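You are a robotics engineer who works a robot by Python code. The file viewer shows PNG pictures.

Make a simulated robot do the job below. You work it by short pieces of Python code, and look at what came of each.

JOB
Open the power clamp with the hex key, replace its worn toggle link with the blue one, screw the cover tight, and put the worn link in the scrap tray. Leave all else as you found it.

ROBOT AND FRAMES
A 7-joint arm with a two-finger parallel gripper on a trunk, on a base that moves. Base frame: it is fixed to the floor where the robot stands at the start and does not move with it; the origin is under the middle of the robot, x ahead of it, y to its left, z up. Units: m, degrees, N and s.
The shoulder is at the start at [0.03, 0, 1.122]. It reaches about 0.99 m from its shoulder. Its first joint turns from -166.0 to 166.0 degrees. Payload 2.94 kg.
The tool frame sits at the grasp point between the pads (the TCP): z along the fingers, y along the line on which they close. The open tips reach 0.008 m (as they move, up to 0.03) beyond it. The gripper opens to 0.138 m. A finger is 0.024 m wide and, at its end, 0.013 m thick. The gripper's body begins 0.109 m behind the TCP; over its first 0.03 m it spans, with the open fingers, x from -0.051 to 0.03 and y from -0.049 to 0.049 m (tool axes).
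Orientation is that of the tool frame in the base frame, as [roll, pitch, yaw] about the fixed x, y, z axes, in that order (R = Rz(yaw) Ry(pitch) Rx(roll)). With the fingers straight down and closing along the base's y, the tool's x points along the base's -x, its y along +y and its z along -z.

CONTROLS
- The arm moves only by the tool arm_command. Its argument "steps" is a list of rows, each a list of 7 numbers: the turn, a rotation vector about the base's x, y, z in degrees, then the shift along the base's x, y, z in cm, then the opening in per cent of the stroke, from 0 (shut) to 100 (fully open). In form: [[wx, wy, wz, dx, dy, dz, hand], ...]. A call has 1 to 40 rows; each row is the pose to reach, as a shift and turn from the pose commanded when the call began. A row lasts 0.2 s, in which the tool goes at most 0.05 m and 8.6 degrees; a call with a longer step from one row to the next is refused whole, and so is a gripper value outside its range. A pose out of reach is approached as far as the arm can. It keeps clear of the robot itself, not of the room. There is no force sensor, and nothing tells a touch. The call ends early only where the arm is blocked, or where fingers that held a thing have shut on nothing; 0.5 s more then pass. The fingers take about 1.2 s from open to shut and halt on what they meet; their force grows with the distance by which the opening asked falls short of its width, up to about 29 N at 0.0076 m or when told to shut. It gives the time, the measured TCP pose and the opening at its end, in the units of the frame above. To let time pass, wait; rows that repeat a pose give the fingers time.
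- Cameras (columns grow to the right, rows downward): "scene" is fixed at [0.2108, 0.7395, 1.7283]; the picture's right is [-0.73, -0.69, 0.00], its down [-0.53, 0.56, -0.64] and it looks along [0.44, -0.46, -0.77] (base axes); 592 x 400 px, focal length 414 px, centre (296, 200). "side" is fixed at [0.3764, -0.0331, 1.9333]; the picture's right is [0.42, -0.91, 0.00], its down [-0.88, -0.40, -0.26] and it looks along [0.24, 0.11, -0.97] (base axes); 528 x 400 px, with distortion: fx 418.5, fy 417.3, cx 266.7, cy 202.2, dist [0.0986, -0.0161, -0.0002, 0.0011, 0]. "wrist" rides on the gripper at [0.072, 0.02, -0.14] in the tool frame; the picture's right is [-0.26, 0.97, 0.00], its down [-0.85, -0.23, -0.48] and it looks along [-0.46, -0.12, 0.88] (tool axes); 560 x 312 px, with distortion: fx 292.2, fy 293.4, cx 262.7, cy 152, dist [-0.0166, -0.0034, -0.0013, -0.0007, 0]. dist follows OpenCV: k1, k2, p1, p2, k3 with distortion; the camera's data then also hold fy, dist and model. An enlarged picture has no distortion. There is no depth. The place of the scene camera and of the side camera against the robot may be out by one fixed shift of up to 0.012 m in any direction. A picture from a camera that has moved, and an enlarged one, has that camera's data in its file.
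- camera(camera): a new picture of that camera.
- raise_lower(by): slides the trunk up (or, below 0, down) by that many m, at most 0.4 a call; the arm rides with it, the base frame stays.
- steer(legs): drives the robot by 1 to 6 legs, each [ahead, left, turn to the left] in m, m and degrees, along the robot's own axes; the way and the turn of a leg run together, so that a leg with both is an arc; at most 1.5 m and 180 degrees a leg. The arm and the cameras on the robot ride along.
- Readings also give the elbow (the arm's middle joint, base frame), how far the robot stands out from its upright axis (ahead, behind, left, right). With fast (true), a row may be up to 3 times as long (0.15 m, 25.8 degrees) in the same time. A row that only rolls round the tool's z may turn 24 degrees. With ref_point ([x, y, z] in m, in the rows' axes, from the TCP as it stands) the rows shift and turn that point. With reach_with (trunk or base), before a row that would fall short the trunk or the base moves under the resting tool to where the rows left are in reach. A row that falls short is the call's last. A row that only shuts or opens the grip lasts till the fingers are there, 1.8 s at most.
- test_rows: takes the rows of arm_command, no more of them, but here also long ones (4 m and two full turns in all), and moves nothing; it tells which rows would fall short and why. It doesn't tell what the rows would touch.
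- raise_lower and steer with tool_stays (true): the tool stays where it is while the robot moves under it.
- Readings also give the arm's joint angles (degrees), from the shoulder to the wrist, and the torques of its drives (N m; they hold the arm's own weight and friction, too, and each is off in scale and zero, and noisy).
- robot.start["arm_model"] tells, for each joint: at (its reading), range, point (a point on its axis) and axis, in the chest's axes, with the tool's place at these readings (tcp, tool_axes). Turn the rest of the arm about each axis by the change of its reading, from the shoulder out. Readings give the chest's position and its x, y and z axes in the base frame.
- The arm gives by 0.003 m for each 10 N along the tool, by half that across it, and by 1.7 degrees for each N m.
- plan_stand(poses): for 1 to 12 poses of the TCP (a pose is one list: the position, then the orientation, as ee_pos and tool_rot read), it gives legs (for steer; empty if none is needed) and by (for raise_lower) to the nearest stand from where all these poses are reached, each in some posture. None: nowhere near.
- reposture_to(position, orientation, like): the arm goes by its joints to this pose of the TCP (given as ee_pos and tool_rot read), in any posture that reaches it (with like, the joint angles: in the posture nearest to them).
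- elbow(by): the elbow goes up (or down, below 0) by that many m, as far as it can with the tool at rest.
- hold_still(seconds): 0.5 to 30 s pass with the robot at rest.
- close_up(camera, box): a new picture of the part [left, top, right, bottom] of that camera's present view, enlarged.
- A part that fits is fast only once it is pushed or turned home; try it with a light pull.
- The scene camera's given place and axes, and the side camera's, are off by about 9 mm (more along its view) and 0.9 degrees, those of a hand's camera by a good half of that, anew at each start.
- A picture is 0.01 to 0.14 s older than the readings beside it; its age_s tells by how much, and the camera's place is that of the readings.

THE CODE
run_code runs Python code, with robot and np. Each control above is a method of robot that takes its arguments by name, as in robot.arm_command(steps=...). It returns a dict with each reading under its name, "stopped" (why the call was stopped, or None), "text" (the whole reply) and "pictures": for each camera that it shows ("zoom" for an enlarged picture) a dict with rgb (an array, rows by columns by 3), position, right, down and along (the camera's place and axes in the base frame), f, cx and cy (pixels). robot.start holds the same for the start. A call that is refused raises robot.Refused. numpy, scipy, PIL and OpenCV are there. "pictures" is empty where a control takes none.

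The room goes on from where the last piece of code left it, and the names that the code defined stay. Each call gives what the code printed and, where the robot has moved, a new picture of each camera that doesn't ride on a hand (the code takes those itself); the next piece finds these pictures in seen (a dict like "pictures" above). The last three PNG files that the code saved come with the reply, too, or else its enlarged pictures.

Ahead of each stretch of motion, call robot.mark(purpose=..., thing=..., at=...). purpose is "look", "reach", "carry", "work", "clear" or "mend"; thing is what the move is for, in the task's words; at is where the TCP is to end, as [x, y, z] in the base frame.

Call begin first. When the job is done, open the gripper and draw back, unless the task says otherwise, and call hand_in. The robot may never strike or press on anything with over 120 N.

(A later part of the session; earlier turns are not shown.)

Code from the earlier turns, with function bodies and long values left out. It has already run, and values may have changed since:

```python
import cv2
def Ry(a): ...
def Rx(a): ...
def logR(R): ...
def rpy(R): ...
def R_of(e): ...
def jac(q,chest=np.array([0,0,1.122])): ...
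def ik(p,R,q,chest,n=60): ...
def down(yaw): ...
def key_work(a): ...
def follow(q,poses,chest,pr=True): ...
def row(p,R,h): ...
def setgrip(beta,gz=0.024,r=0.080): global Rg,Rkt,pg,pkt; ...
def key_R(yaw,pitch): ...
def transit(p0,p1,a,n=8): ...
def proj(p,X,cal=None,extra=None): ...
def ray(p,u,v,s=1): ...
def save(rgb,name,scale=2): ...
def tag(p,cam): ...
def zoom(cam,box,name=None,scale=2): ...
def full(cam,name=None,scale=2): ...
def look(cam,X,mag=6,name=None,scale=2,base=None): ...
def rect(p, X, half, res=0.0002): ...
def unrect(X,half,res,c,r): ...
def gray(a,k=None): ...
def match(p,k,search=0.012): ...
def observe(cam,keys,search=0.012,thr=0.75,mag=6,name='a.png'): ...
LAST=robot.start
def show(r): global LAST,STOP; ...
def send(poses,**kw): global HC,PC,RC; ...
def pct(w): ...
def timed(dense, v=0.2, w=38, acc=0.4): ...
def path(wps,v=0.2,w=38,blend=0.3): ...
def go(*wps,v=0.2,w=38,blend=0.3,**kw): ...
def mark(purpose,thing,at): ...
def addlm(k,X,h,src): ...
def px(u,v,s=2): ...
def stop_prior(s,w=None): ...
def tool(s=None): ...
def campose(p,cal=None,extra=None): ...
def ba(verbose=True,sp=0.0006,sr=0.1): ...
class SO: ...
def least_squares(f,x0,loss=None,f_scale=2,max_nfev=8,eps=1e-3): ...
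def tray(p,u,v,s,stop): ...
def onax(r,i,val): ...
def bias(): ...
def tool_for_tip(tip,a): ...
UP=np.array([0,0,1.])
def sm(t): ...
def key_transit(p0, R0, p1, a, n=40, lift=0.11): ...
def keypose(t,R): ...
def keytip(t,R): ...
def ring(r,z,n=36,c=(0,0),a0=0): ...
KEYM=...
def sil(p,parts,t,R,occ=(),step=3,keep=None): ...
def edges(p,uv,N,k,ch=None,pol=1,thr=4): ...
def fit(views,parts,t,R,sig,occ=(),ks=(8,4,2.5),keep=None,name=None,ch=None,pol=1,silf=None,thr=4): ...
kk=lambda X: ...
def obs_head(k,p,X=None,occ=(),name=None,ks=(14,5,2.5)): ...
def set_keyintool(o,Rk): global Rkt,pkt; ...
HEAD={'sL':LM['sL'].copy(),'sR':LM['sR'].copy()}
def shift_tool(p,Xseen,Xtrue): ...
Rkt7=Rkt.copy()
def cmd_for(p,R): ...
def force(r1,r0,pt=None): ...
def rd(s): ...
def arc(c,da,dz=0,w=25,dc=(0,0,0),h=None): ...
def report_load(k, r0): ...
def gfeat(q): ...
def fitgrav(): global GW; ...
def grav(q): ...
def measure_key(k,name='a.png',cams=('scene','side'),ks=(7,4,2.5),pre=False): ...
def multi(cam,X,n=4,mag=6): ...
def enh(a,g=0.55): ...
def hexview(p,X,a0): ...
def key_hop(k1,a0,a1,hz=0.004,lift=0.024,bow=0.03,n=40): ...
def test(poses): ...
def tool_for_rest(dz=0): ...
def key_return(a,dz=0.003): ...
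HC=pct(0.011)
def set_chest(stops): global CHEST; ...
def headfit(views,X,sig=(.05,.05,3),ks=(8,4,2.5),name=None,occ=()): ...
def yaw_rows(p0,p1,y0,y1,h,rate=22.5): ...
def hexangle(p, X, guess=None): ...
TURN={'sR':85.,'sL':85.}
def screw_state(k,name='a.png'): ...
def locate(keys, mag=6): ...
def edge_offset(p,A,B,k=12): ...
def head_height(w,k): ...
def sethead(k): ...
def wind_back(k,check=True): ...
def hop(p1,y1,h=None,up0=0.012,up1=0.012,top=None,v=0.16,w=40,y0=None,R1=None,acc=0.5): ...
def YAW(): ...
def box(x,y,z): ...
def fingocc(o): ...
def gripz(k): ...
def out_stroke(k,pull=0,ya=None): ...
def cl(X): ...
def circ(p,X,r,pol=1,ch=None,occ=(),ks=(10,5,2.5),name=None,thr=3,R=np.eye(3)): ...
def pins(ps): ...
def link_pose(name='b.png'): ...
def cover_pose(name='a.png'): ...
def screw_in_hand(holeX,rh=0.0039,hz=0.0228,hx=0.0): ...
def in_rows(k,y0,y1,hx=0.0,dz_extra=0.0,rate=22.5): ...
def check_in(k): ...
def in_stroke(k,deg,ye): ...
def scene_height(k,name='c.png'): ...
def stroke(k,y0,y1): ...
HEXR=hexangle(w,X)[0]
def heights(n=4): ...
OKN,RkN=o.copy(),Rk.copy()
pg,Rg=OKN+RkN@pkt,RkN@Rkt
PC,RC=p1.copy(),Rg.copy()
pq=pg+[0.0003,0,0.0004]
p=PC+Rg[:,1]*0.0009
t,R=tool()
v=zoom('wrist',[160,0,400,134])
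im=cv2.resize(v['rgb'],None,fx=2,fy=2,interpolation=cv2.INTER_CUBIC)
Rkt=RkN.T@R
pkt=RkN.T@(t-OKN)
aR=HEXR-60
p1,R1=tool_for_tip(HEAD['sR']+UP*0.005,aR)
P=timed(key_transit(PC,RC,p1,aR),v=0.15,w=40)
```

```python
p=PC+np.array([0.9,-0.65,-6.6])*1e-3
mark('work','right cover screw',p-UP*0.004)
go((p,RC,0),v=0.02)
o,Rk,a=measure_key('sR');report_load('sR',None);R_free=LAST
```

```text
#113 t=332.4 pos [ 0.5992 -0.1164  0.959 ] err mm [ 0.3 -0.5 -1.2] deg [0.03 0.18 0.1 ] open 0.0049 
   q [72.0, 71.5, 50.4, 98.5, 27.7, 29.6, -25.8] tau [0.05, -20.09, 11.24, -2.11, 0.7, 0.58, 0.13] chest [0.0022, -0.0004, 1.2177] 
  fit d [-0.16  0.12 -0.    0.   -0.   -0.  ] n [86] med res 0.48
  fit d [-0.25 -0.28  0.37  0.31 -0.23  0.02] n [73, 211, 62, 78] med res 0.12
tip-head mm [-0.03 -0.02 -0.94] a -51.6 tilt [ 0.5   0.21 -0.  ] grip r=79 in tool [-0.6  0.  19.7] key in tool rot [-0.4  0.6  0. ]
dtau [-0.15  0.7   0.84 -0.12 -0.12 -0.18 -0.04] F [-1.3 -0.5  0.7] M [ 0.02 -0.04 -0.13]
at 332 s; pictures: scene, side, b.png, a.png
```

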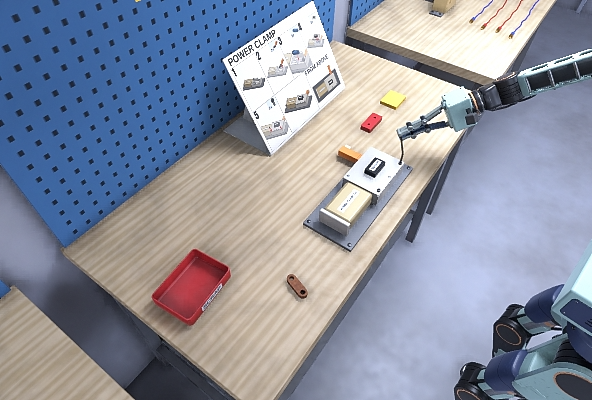

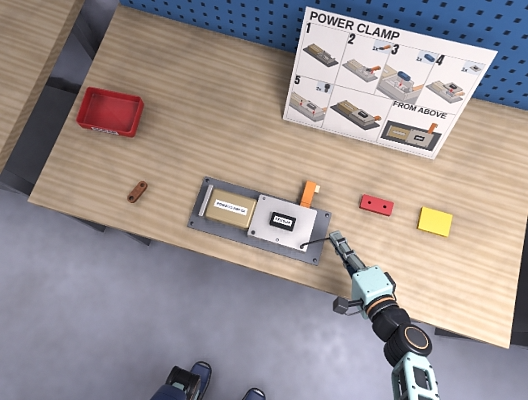

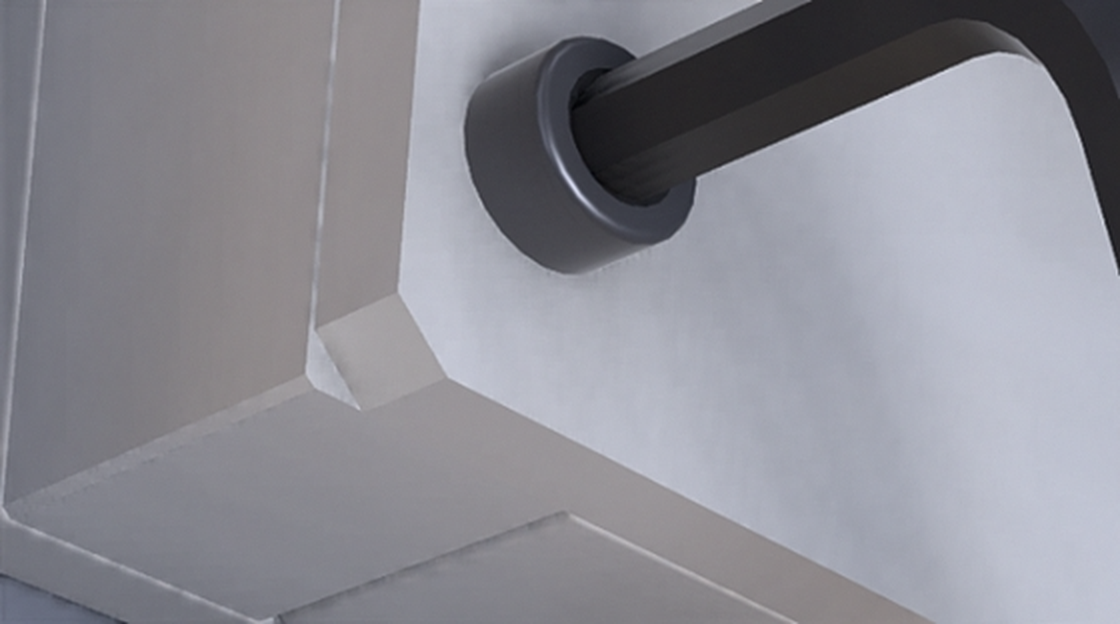

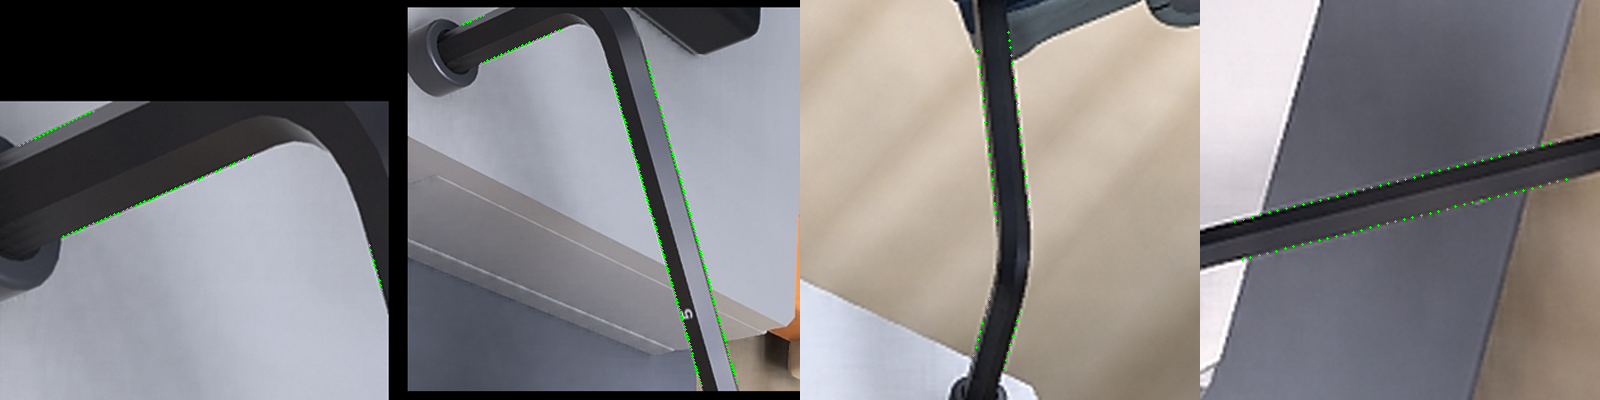

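```python
p=PC+np.array([0,0,-2.6])*1e-3
go((p,RC,0),v=0.015)
o,Rk,a=measure_key('sR');report_load('sR',None);R_free=LAST
```

```text
#114 t=333.2 pos [ 0.5982 -0.1158  0.9575] err mm [-0.7  0.1 -0.1] deg [ 0.31  0.18 -0.02] open 0.0049 
   q [71.9, 71.9, 50.3, 98.1, 27.7, 29.8, -25.8] tau [1.65, -20.91, 10.7, -3.32, 0.71, 0.03, 0.05] chest [0.0021, -0.0001, 1.2177] 
  fit d [-0.54  0.52 -0.    0.   -0.   -0.  ] n [88] med res 0.50
  fit d [-0.   -0.04  0.14  0.25 -0.07  0.09] n [65, 207, 61, 80] med res 0.12
tip-head mm [ 0.14 -0.01 -2.29] a -51.7 tilt [ 1.    0.18 -0.  ] grip r=79 in tool [-0.7 -0.  19.8] key in tool rot [-0.6  0.7  0.1]
dtau [ 1.45 -0.06  0.29 -1.36 -0.11 -0.74 -0.12] F [-1.1  2.   0.4] M [0.03 0.04 0.02]
at 333 s; pictures: scene, side, b.png, a.png
```

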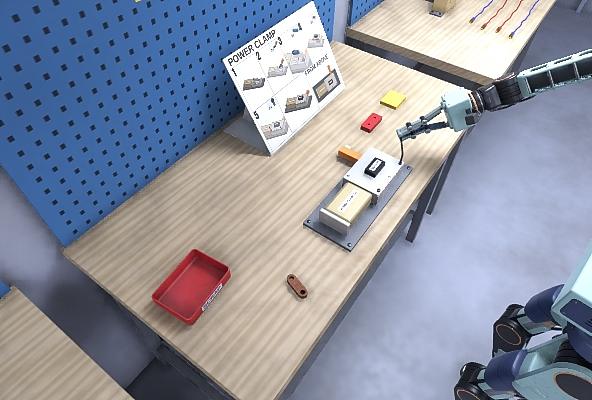

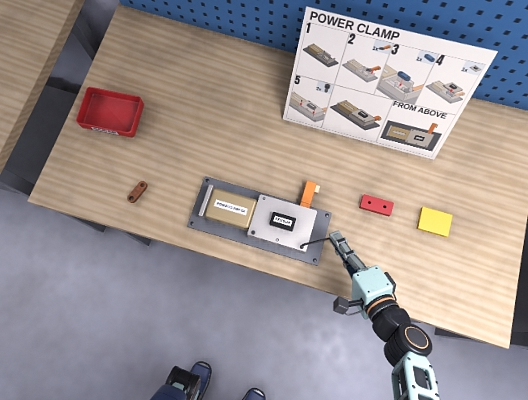

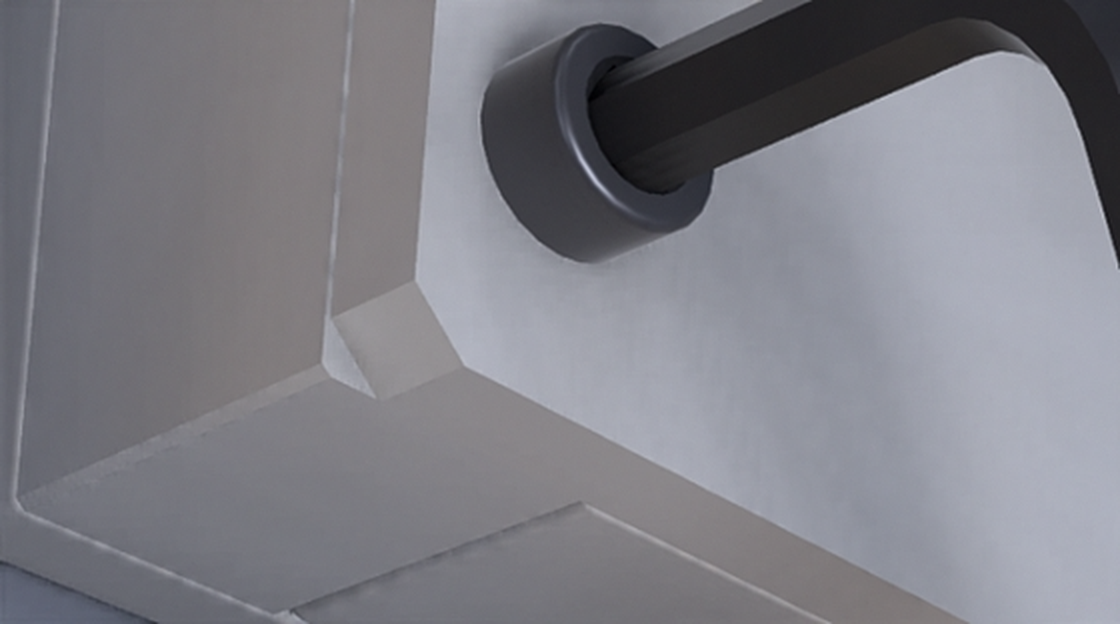

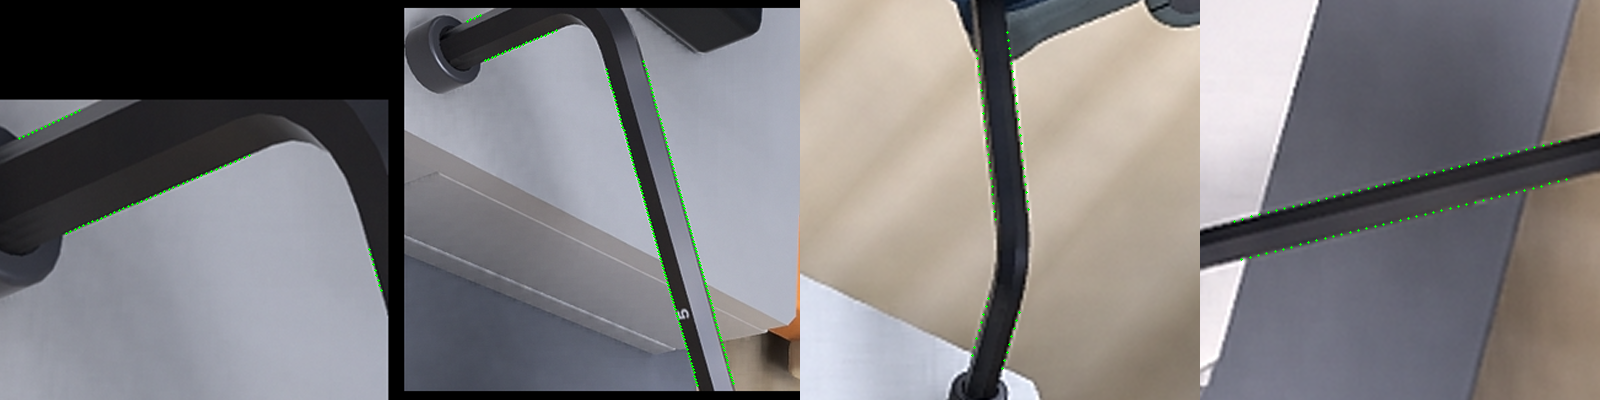

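```python
cc=keytip(PC,RC);print((cc-HEAD['sR'])*1000)
P=arc(cc,-14,dz=-0.0007,w=14,dc=(-0.0003,0.0005,0))
mark('work','right cover screw',P[-1][0])
send(P)
o,Rk,a=measure_key('sR');report_load('sR',None)
```

```text
[-0.026 -0.749 -3.065]
#115 t=335.1 pos [ 0.5793 -0.1231  0.9579] err mm [-0.2 -0.9  1. ] deg [ 0.17 -0.    0.08] open 0.0049 
   q [82.9, 76.5, 58.6, 112.5, 32.6, 8.3, -30.6] tau [1.51, -17.68, 11.25, -1.2, 0.05, 0.14, 0.01] chest [0.002, -0.0002, 1.2177] 
  fit d [ 0.23  0.34 -0.    0.   -0.    0.  ] n [75] med res 0.32
  fit d [ 0.39  0.3  -0.13  0.31 -0.21  0.  ] n [60, 201, 59, 79] med res 0.12
tip-head mm [ 0.13  0.05 -2.85] a -65.6 tilt [ 1.2  -0.27 -0.01] grip r=79 in tool [-0.6 -0.1 20.4] key in tool rot [-0.9  0.8  0.2]
dtau [ 1.31  0.54 -0.28 -1.   -0.27 -0.74 -0.16] F [-0.4  1.5  1.4] M [0.04 0.09 0.08]
at 335 s; pictures: scene, side, b.png, a.png
```

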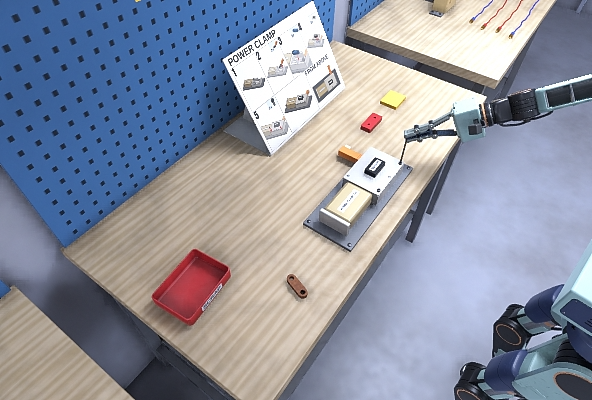

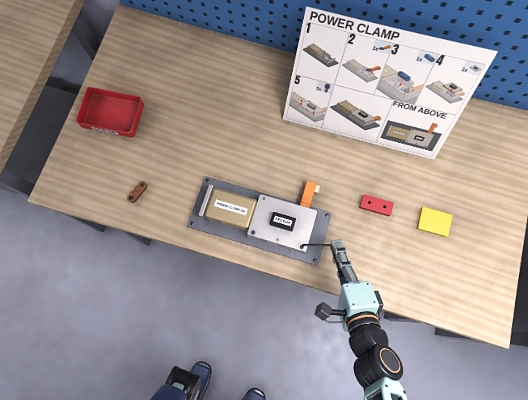

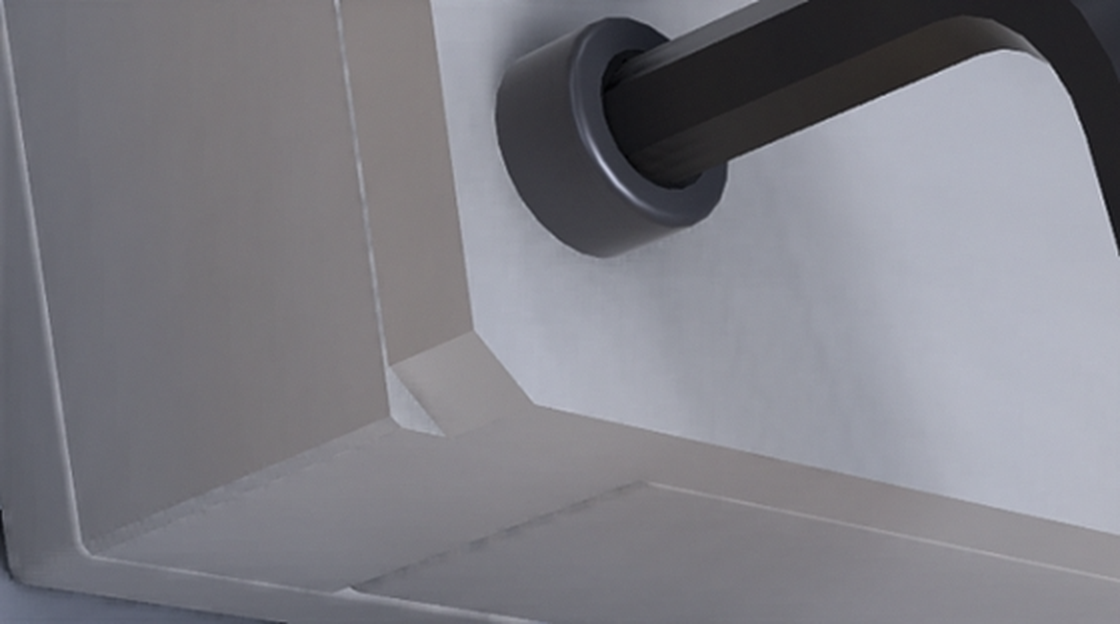

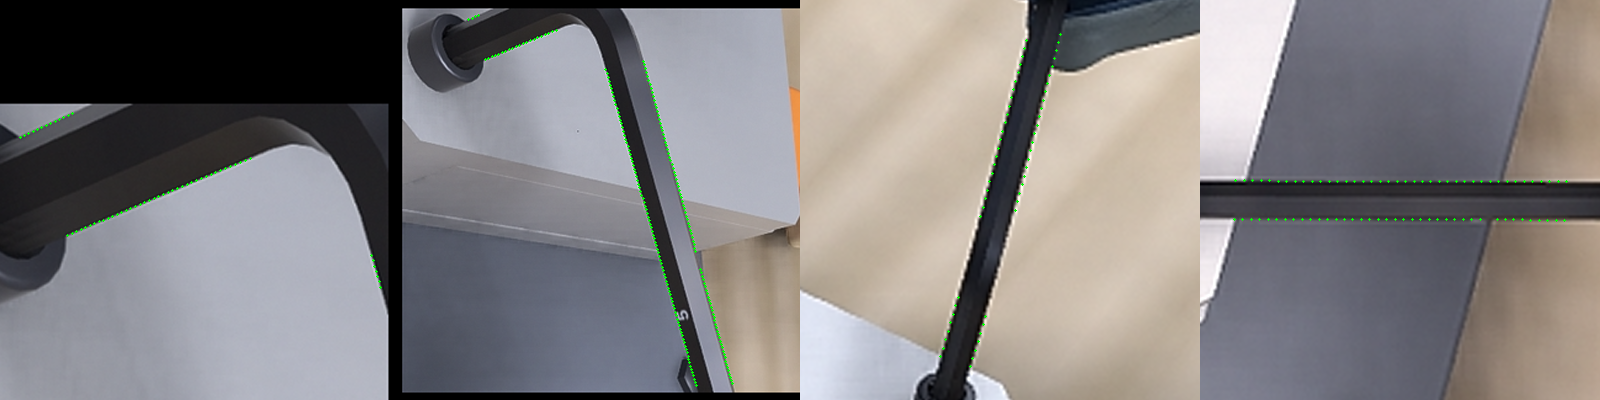

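```python
cc=cc+np.array([-0.0003,0.0005,-0.0007])
dc=np.array([0,0.0004,0])
P=arc(cc,-20,w=20,dc=dc);cc=cc+dc
mark('work','right cover screw',P[-1][0])
send(P)
o,Rk,a=measure_key('sR');report_load('sR',None)
```

```text
#116 t=337.2 pos [ 0.5517 -0.1235  0.9578] err mm [ 1.1 -0.5  0.9] deg [-0.05 -0.    0.09] open 0.0049 
   q [95.6, 96.1, 70.1, 129.8, 25.6, -28.6, -30.3] tau [0.39, -13.08, 11.19, 4.1, -0.32, 0.77, 0.29] chest [0.0023, -0.0003, 1.2175] 
  fit d [-0.07  0.7  -0.    0.   -0.    0.  ] n [75] med res 0.28
  fit d [-1.58 -0.1   0.34  0.16 -0.34  1.04] n [66, 197, 63, 80] med res 0.11
tip-head mm [ 0.14 -0.02 -3.06] a -84.5 tilt [ 1.05 -0.97 -0.01] grip r=79 in tool [-0.6 -0.  20.2] key in tool rot [-1.2  1.8 -0.3]
dtau [ 0.19  1.52 -0.79  0.89  0.17 -0.1   0.12] F [ 1.8 -1.6  0.7] M [0.1  0.15 0.61]
at 337 s; pictures: scene, side, b.png, a.png
```

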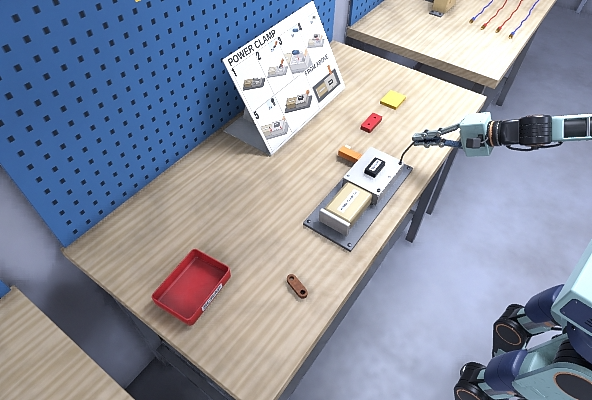

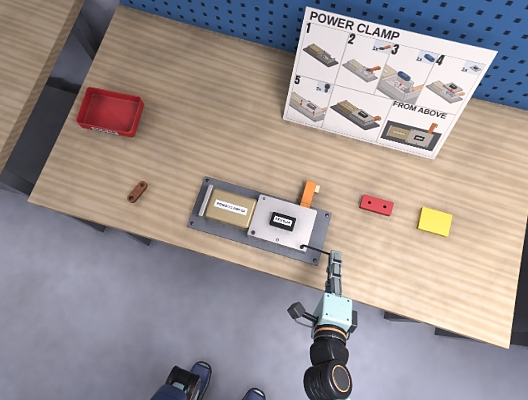

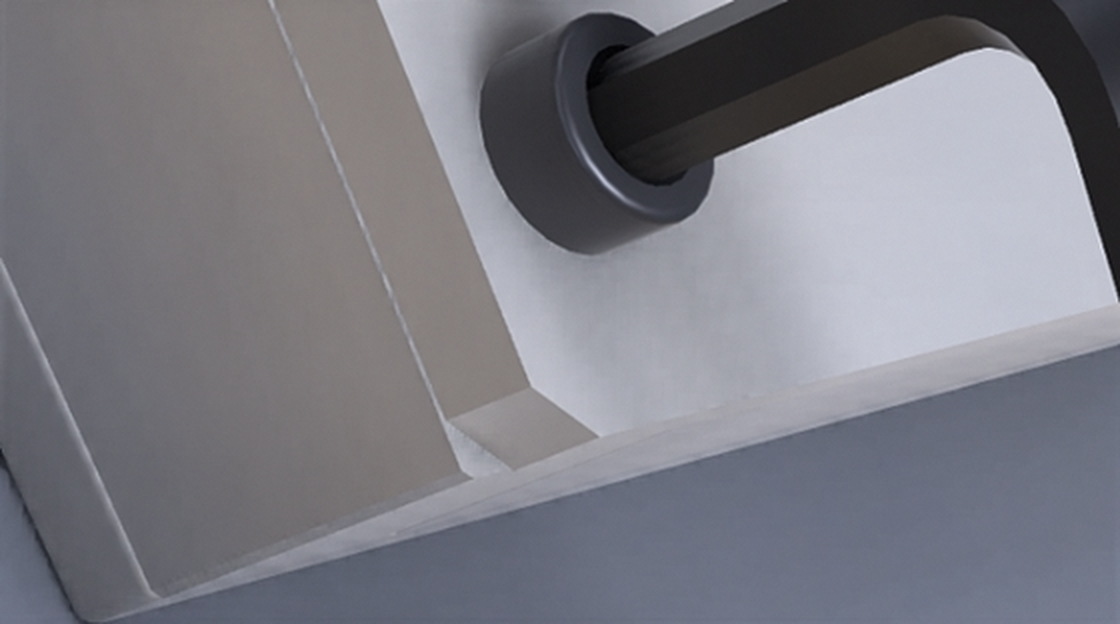

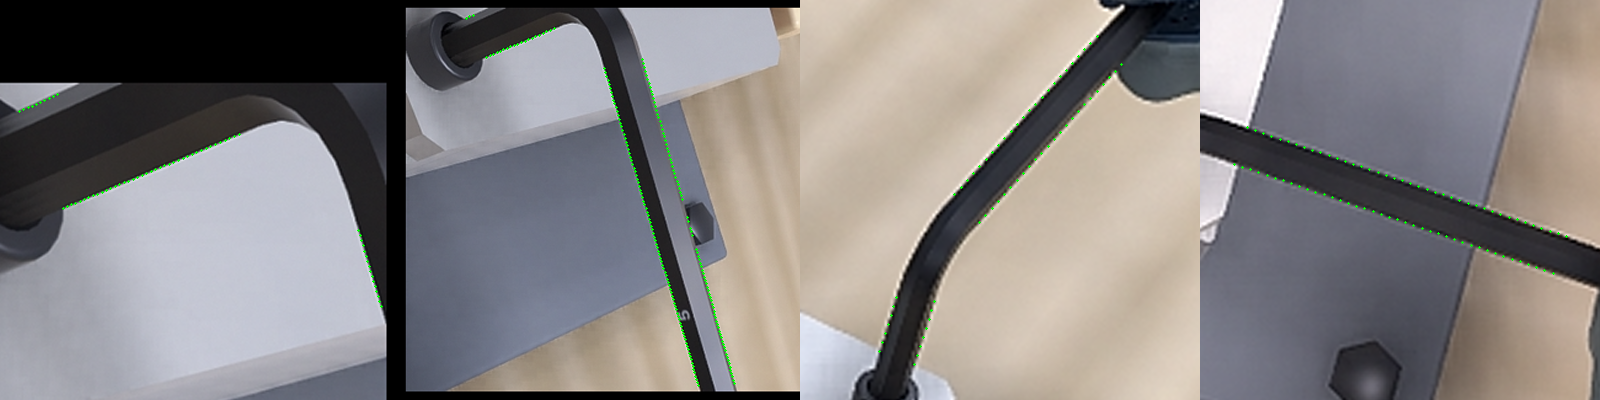

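```python
def turn(k,deg,w=20,dc=(0,0,0)):
    global cc
    dc=np.array(dc,float);P=arc(cc,-deg,w=w,dc=dc);cc=cc+dc
    mark('work',('right' if k=='sR' else 'left')+' cover screw',P[-1][0])
    send(P)
    o,Rk,a=measure_key(k);report_load(k,None)
    g=o+Rk@[0,0.079,0];tang=np.array([-np.sin(np.radians(a)),np.cos(np.radians(a)),0])
    p,R,J=jac(LAST['joint angles'],np.array(LAST['chest position']));dt=np.array(LAST['joint torques'])-grav(LAST['joint angles'])
    Jv=J[:3]+np.cross(J[3:].T,g-p).T;ww=1/np.array([.6,.8,.6,.6,.25,.25,.15])
    F=-np.linalg.lstsq(Jv.T*ww[:,None],dt*ww,rcond=None)[0]
    b=bias();print('F at grip',F.round(1),'tangential %.1f N -> %.2f Nm'%(F@tang,F@tang*0.079),'lag mm %.2f'%(b[0]@tang*1000),'bias',(b[0]*1000).round(2),b[1].round(2))
    return a
a=turn('sR',22,dc=(0.0003,0,0))
```

```text
#117 t=339.2 pos [ 0.5221 -0.1136  0.9566] err mm [ 1.3 -0.7 -0.3] deg [-0.11 -0.28  0.07] open 0.0049 
   q [91.0, 105.5, 68.1, 141.9, 5.3, -66.0, -9.1] tau [-0.8, -11.68, 7.82, 6.09, -0.43, 0.75, 0.33] chest [0.0021, -0.0006, 1.2174] 
  fit d [ 0.24  0.8  -0.   -0.   -0.   -0.  ] n [84] med res 0.35
  fit d [-0.62  0.09  0.17  0.27  0.36  0.57] n [67, 205, 73, 81] med res 0.01
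tip-head mm [ 0.12 -0.   -3.25] a -105.9 tilt [ 0.75 -1.13 -0.01] grip r=79 in tool [-0.7  0.  20.4] key in tool rot [-0.8  2.4 -0.3]
dtau [-1.    1.22 -2.6   1.41  0.84  0.42  0.16] F [ 2.1 -3.7  2.1] M [0.01 0.16 0.63]
F at grip [ 2.8 -2.8  2.2] tangential 3.5 N -> 0.27 Nm lag mm 1.66 bias [ 1.46 -0.92  0.04] [-0.08 -0.25  0.05]
at 339 s; pictures: scene, side, b.png, a.png
```

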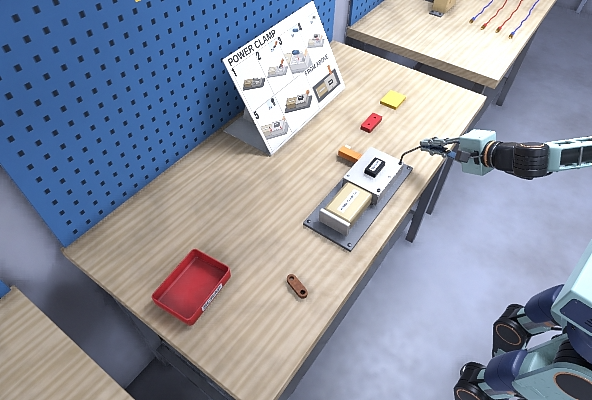

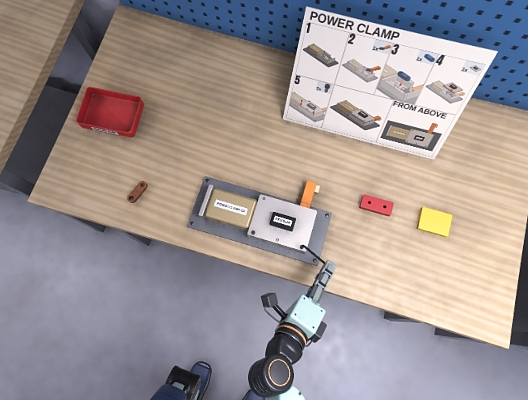

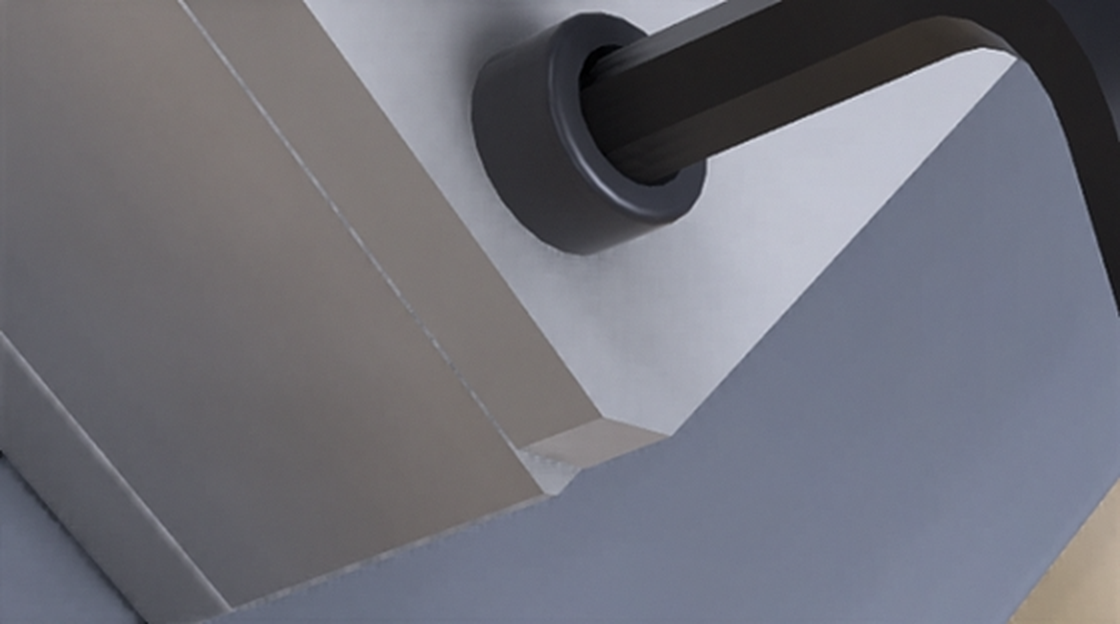

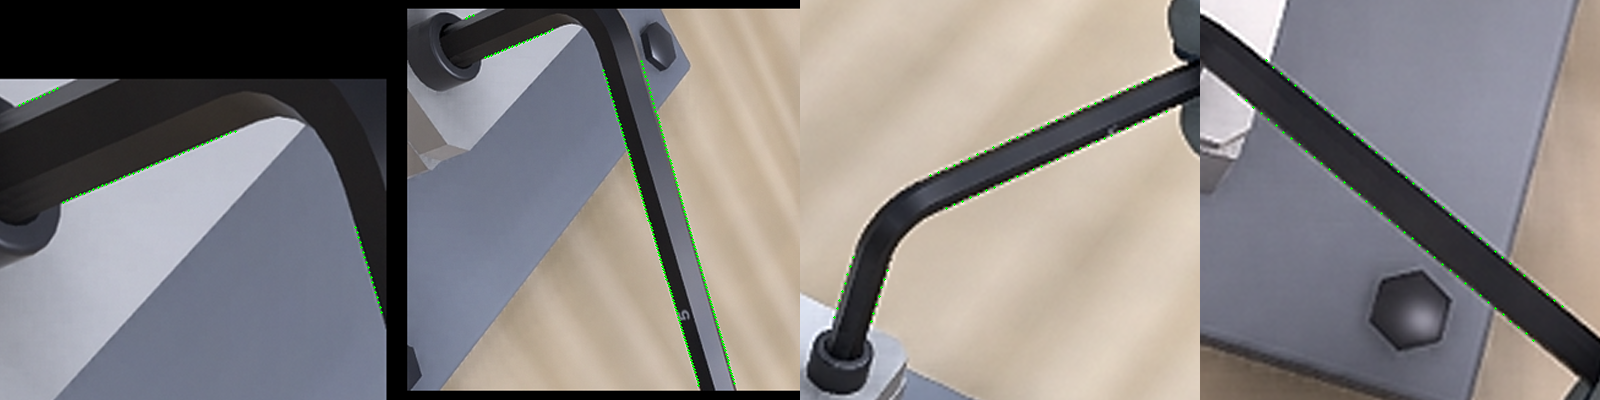

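```python
a=turn('sR',15,w=15)
```

```text
#118 t=341.0 pos [ 0.5044 -0.1014  0.9563] err mm [ 0.9 -1.6 -0.6] deg [-0.44 -0.56 -0.06] open 0.0049 
   q [74.1, 100.3, 64.9, 143.8, 3.0, -93.3, 12.9] tau [-1.14, -11.53, 7.47, 6.52, -0.08, 0.59, 0.33] chest [0.0026, -0.0005, 1.2172] 
  fit d [-0.55  0.21 -0.   -0.   -0.    0.  ] n [79] med res 0.30
  fit d [-0.24  0.23 -0.04  0.16 -0.1   0.56] n [69, 205, 79, 81] med res 0.12
tip-head mm [ 0.18 -0.1  -3.13] a -120.4 tilt [ 0.37 -1.7  -0.01] grip r=79 in tool [-0.6 -0.  20.9] key in tool rot [-0.7  3.  -0.4]
dtau [-1.34  2.49 -2.4   2.51  1.35  0.87  0.16] F [ 4.5 -4.9  2. ] M [-0.1   0.1   0.73]
F at grip [ 4.9 -4.4  2.5] tangential 6.5 N -> 0.51 Nm lag mm 1.71 bias [ 1.16 -1.41  0.14] [-0.38 -0.53 -0.03]
at 341 s; pictures: scene, side, b.png, a.png
```

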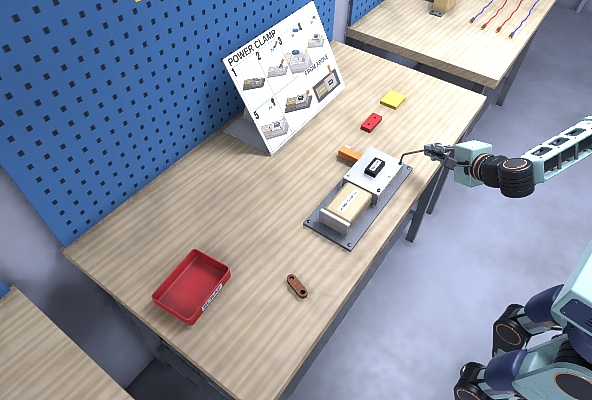

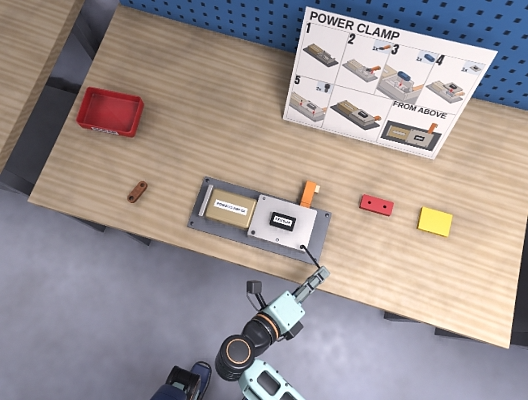

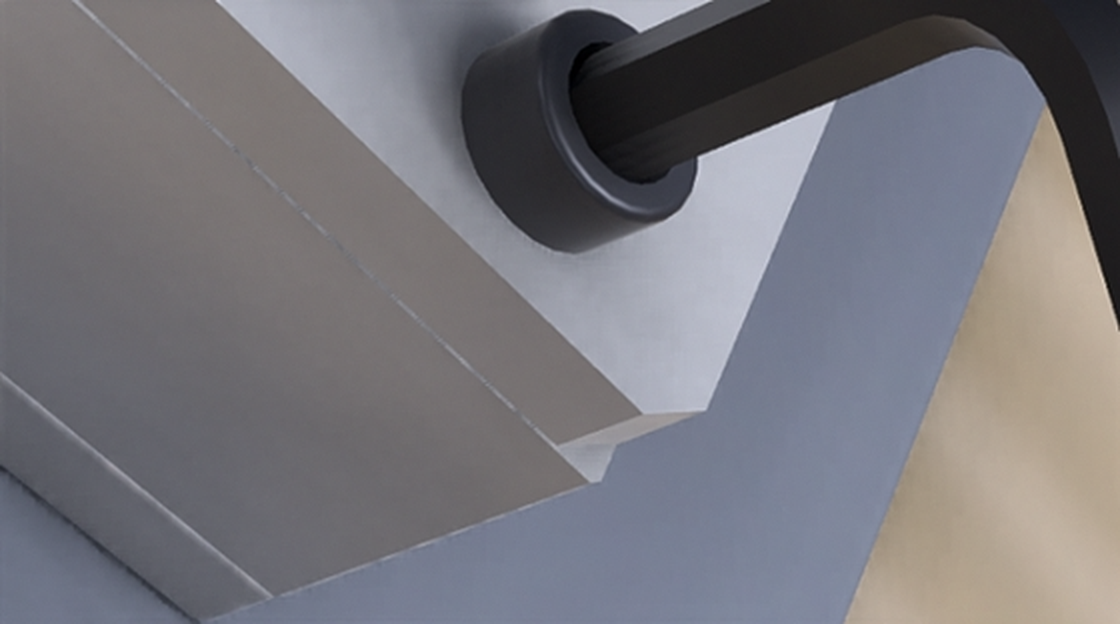

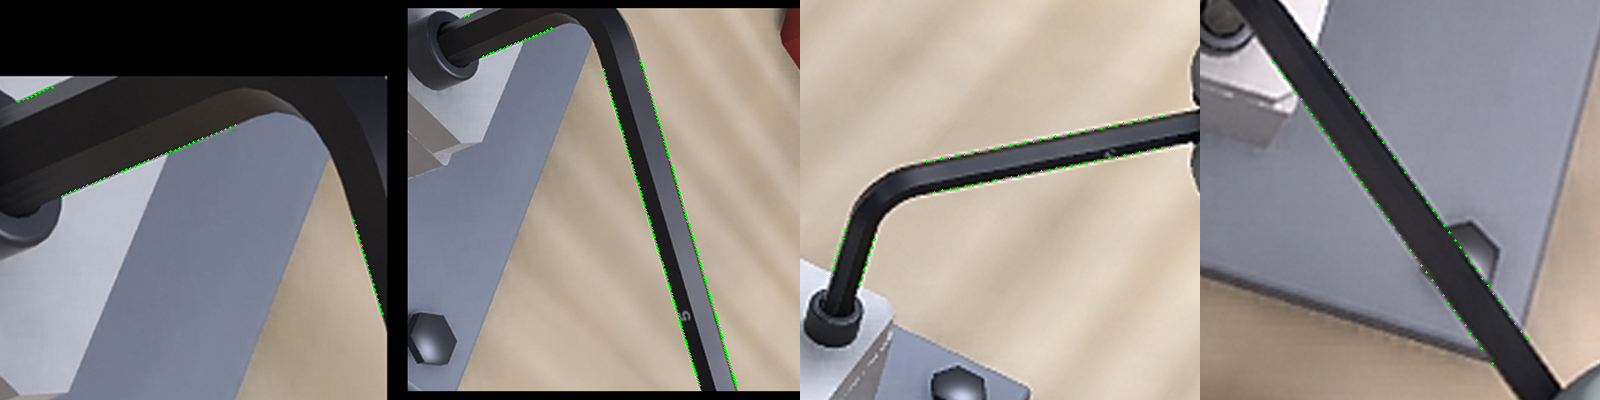

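```python
zoom('side',[280,0,500,166],'c.png',2)
zoom('side',[282,60,392,143],'a.png',2)
zoom('side',[385,25,495,108],'b.png',2)
```

```text
at 341 s; pictures: c.png, a.png, b.png
```

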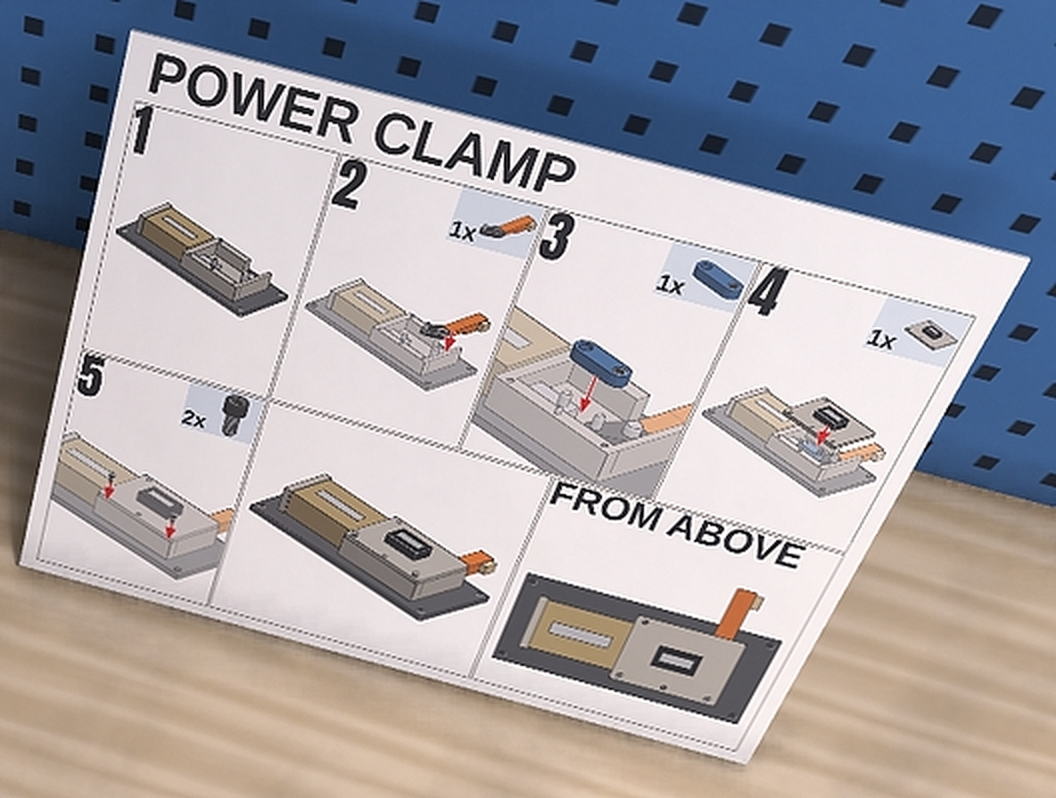

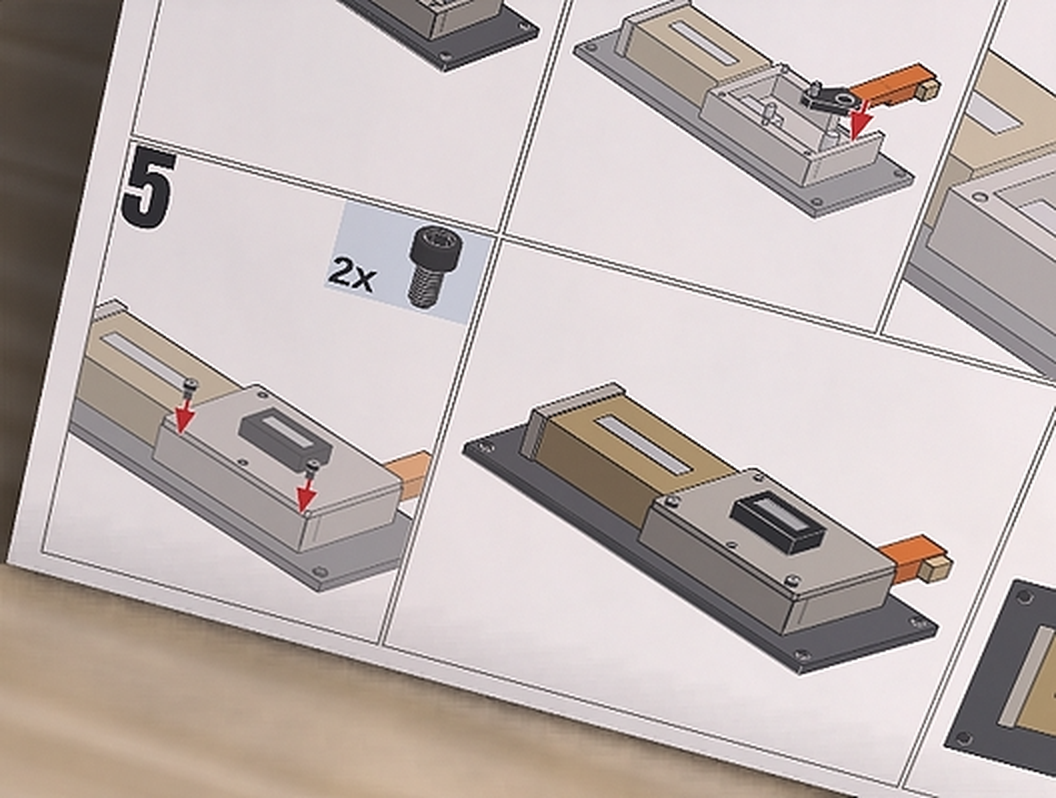

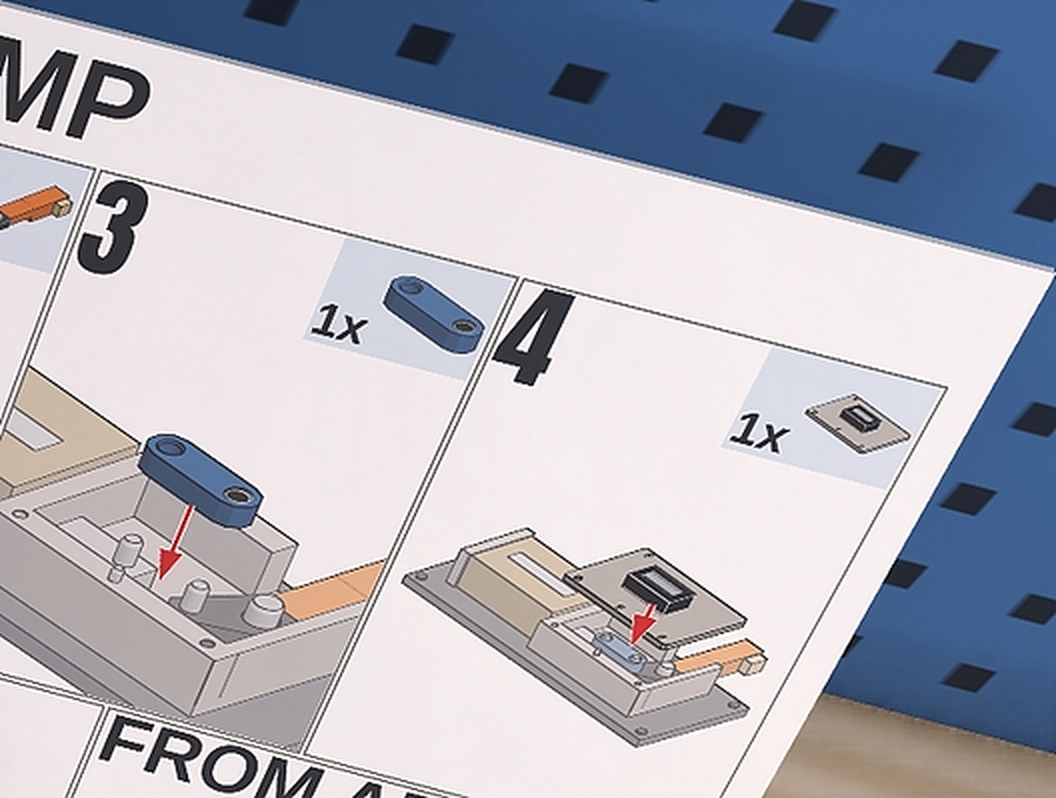

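```python
a=turn('sR',10,w=12)
```

```text
#119 t=342.7 pos [ 0.4952 -0.0903  0.9572] err mm [ 1.1 -1.5  0.3] deg [-0.26  0.07  0.28] open 0.0049 
   q [62.9, 99.5, 66.5, 141.6, 9.5, -108.6, 23.3] tau [-2.01, -11.46, 8.67, 6.15, -0.46, 0.21, 0.34] chest [0.0025, -0.0008, 1.2174] 
  fit d [ 0.3   0.46 -0.   -0.   -0.    0.  ] n [75] med res 0.29
  fit d [-0.46  0.44  0.13 -0.24 -0.57  0.54] n [71, 206, 83, 82] med res 0.12
tip-head mm [ 0.23 -0.19 -3.11] a -129.5 tilt [ 0.05 -1.8  -0.01] grip r=79 in tool [-0.6 -0.1 21.1] key in tool rot [-1.3  3.5 -0.6]
dtau [-2.21  3.28 -1.14  2.63  0.83  0.77  0.17] F [ 4.6 -6.2  0.4] M [0.12 0.09 0.97]
F at grip [ 5.1 -5.4  0.7] tangential 7.4 N -> 0.58 Nm lag mm 2.93 bias [ 1.76 -2.47  0.43] [-0.26  0.04  0.3 ]
at 343 s; pictures: scene, side, b.png, a.png
```

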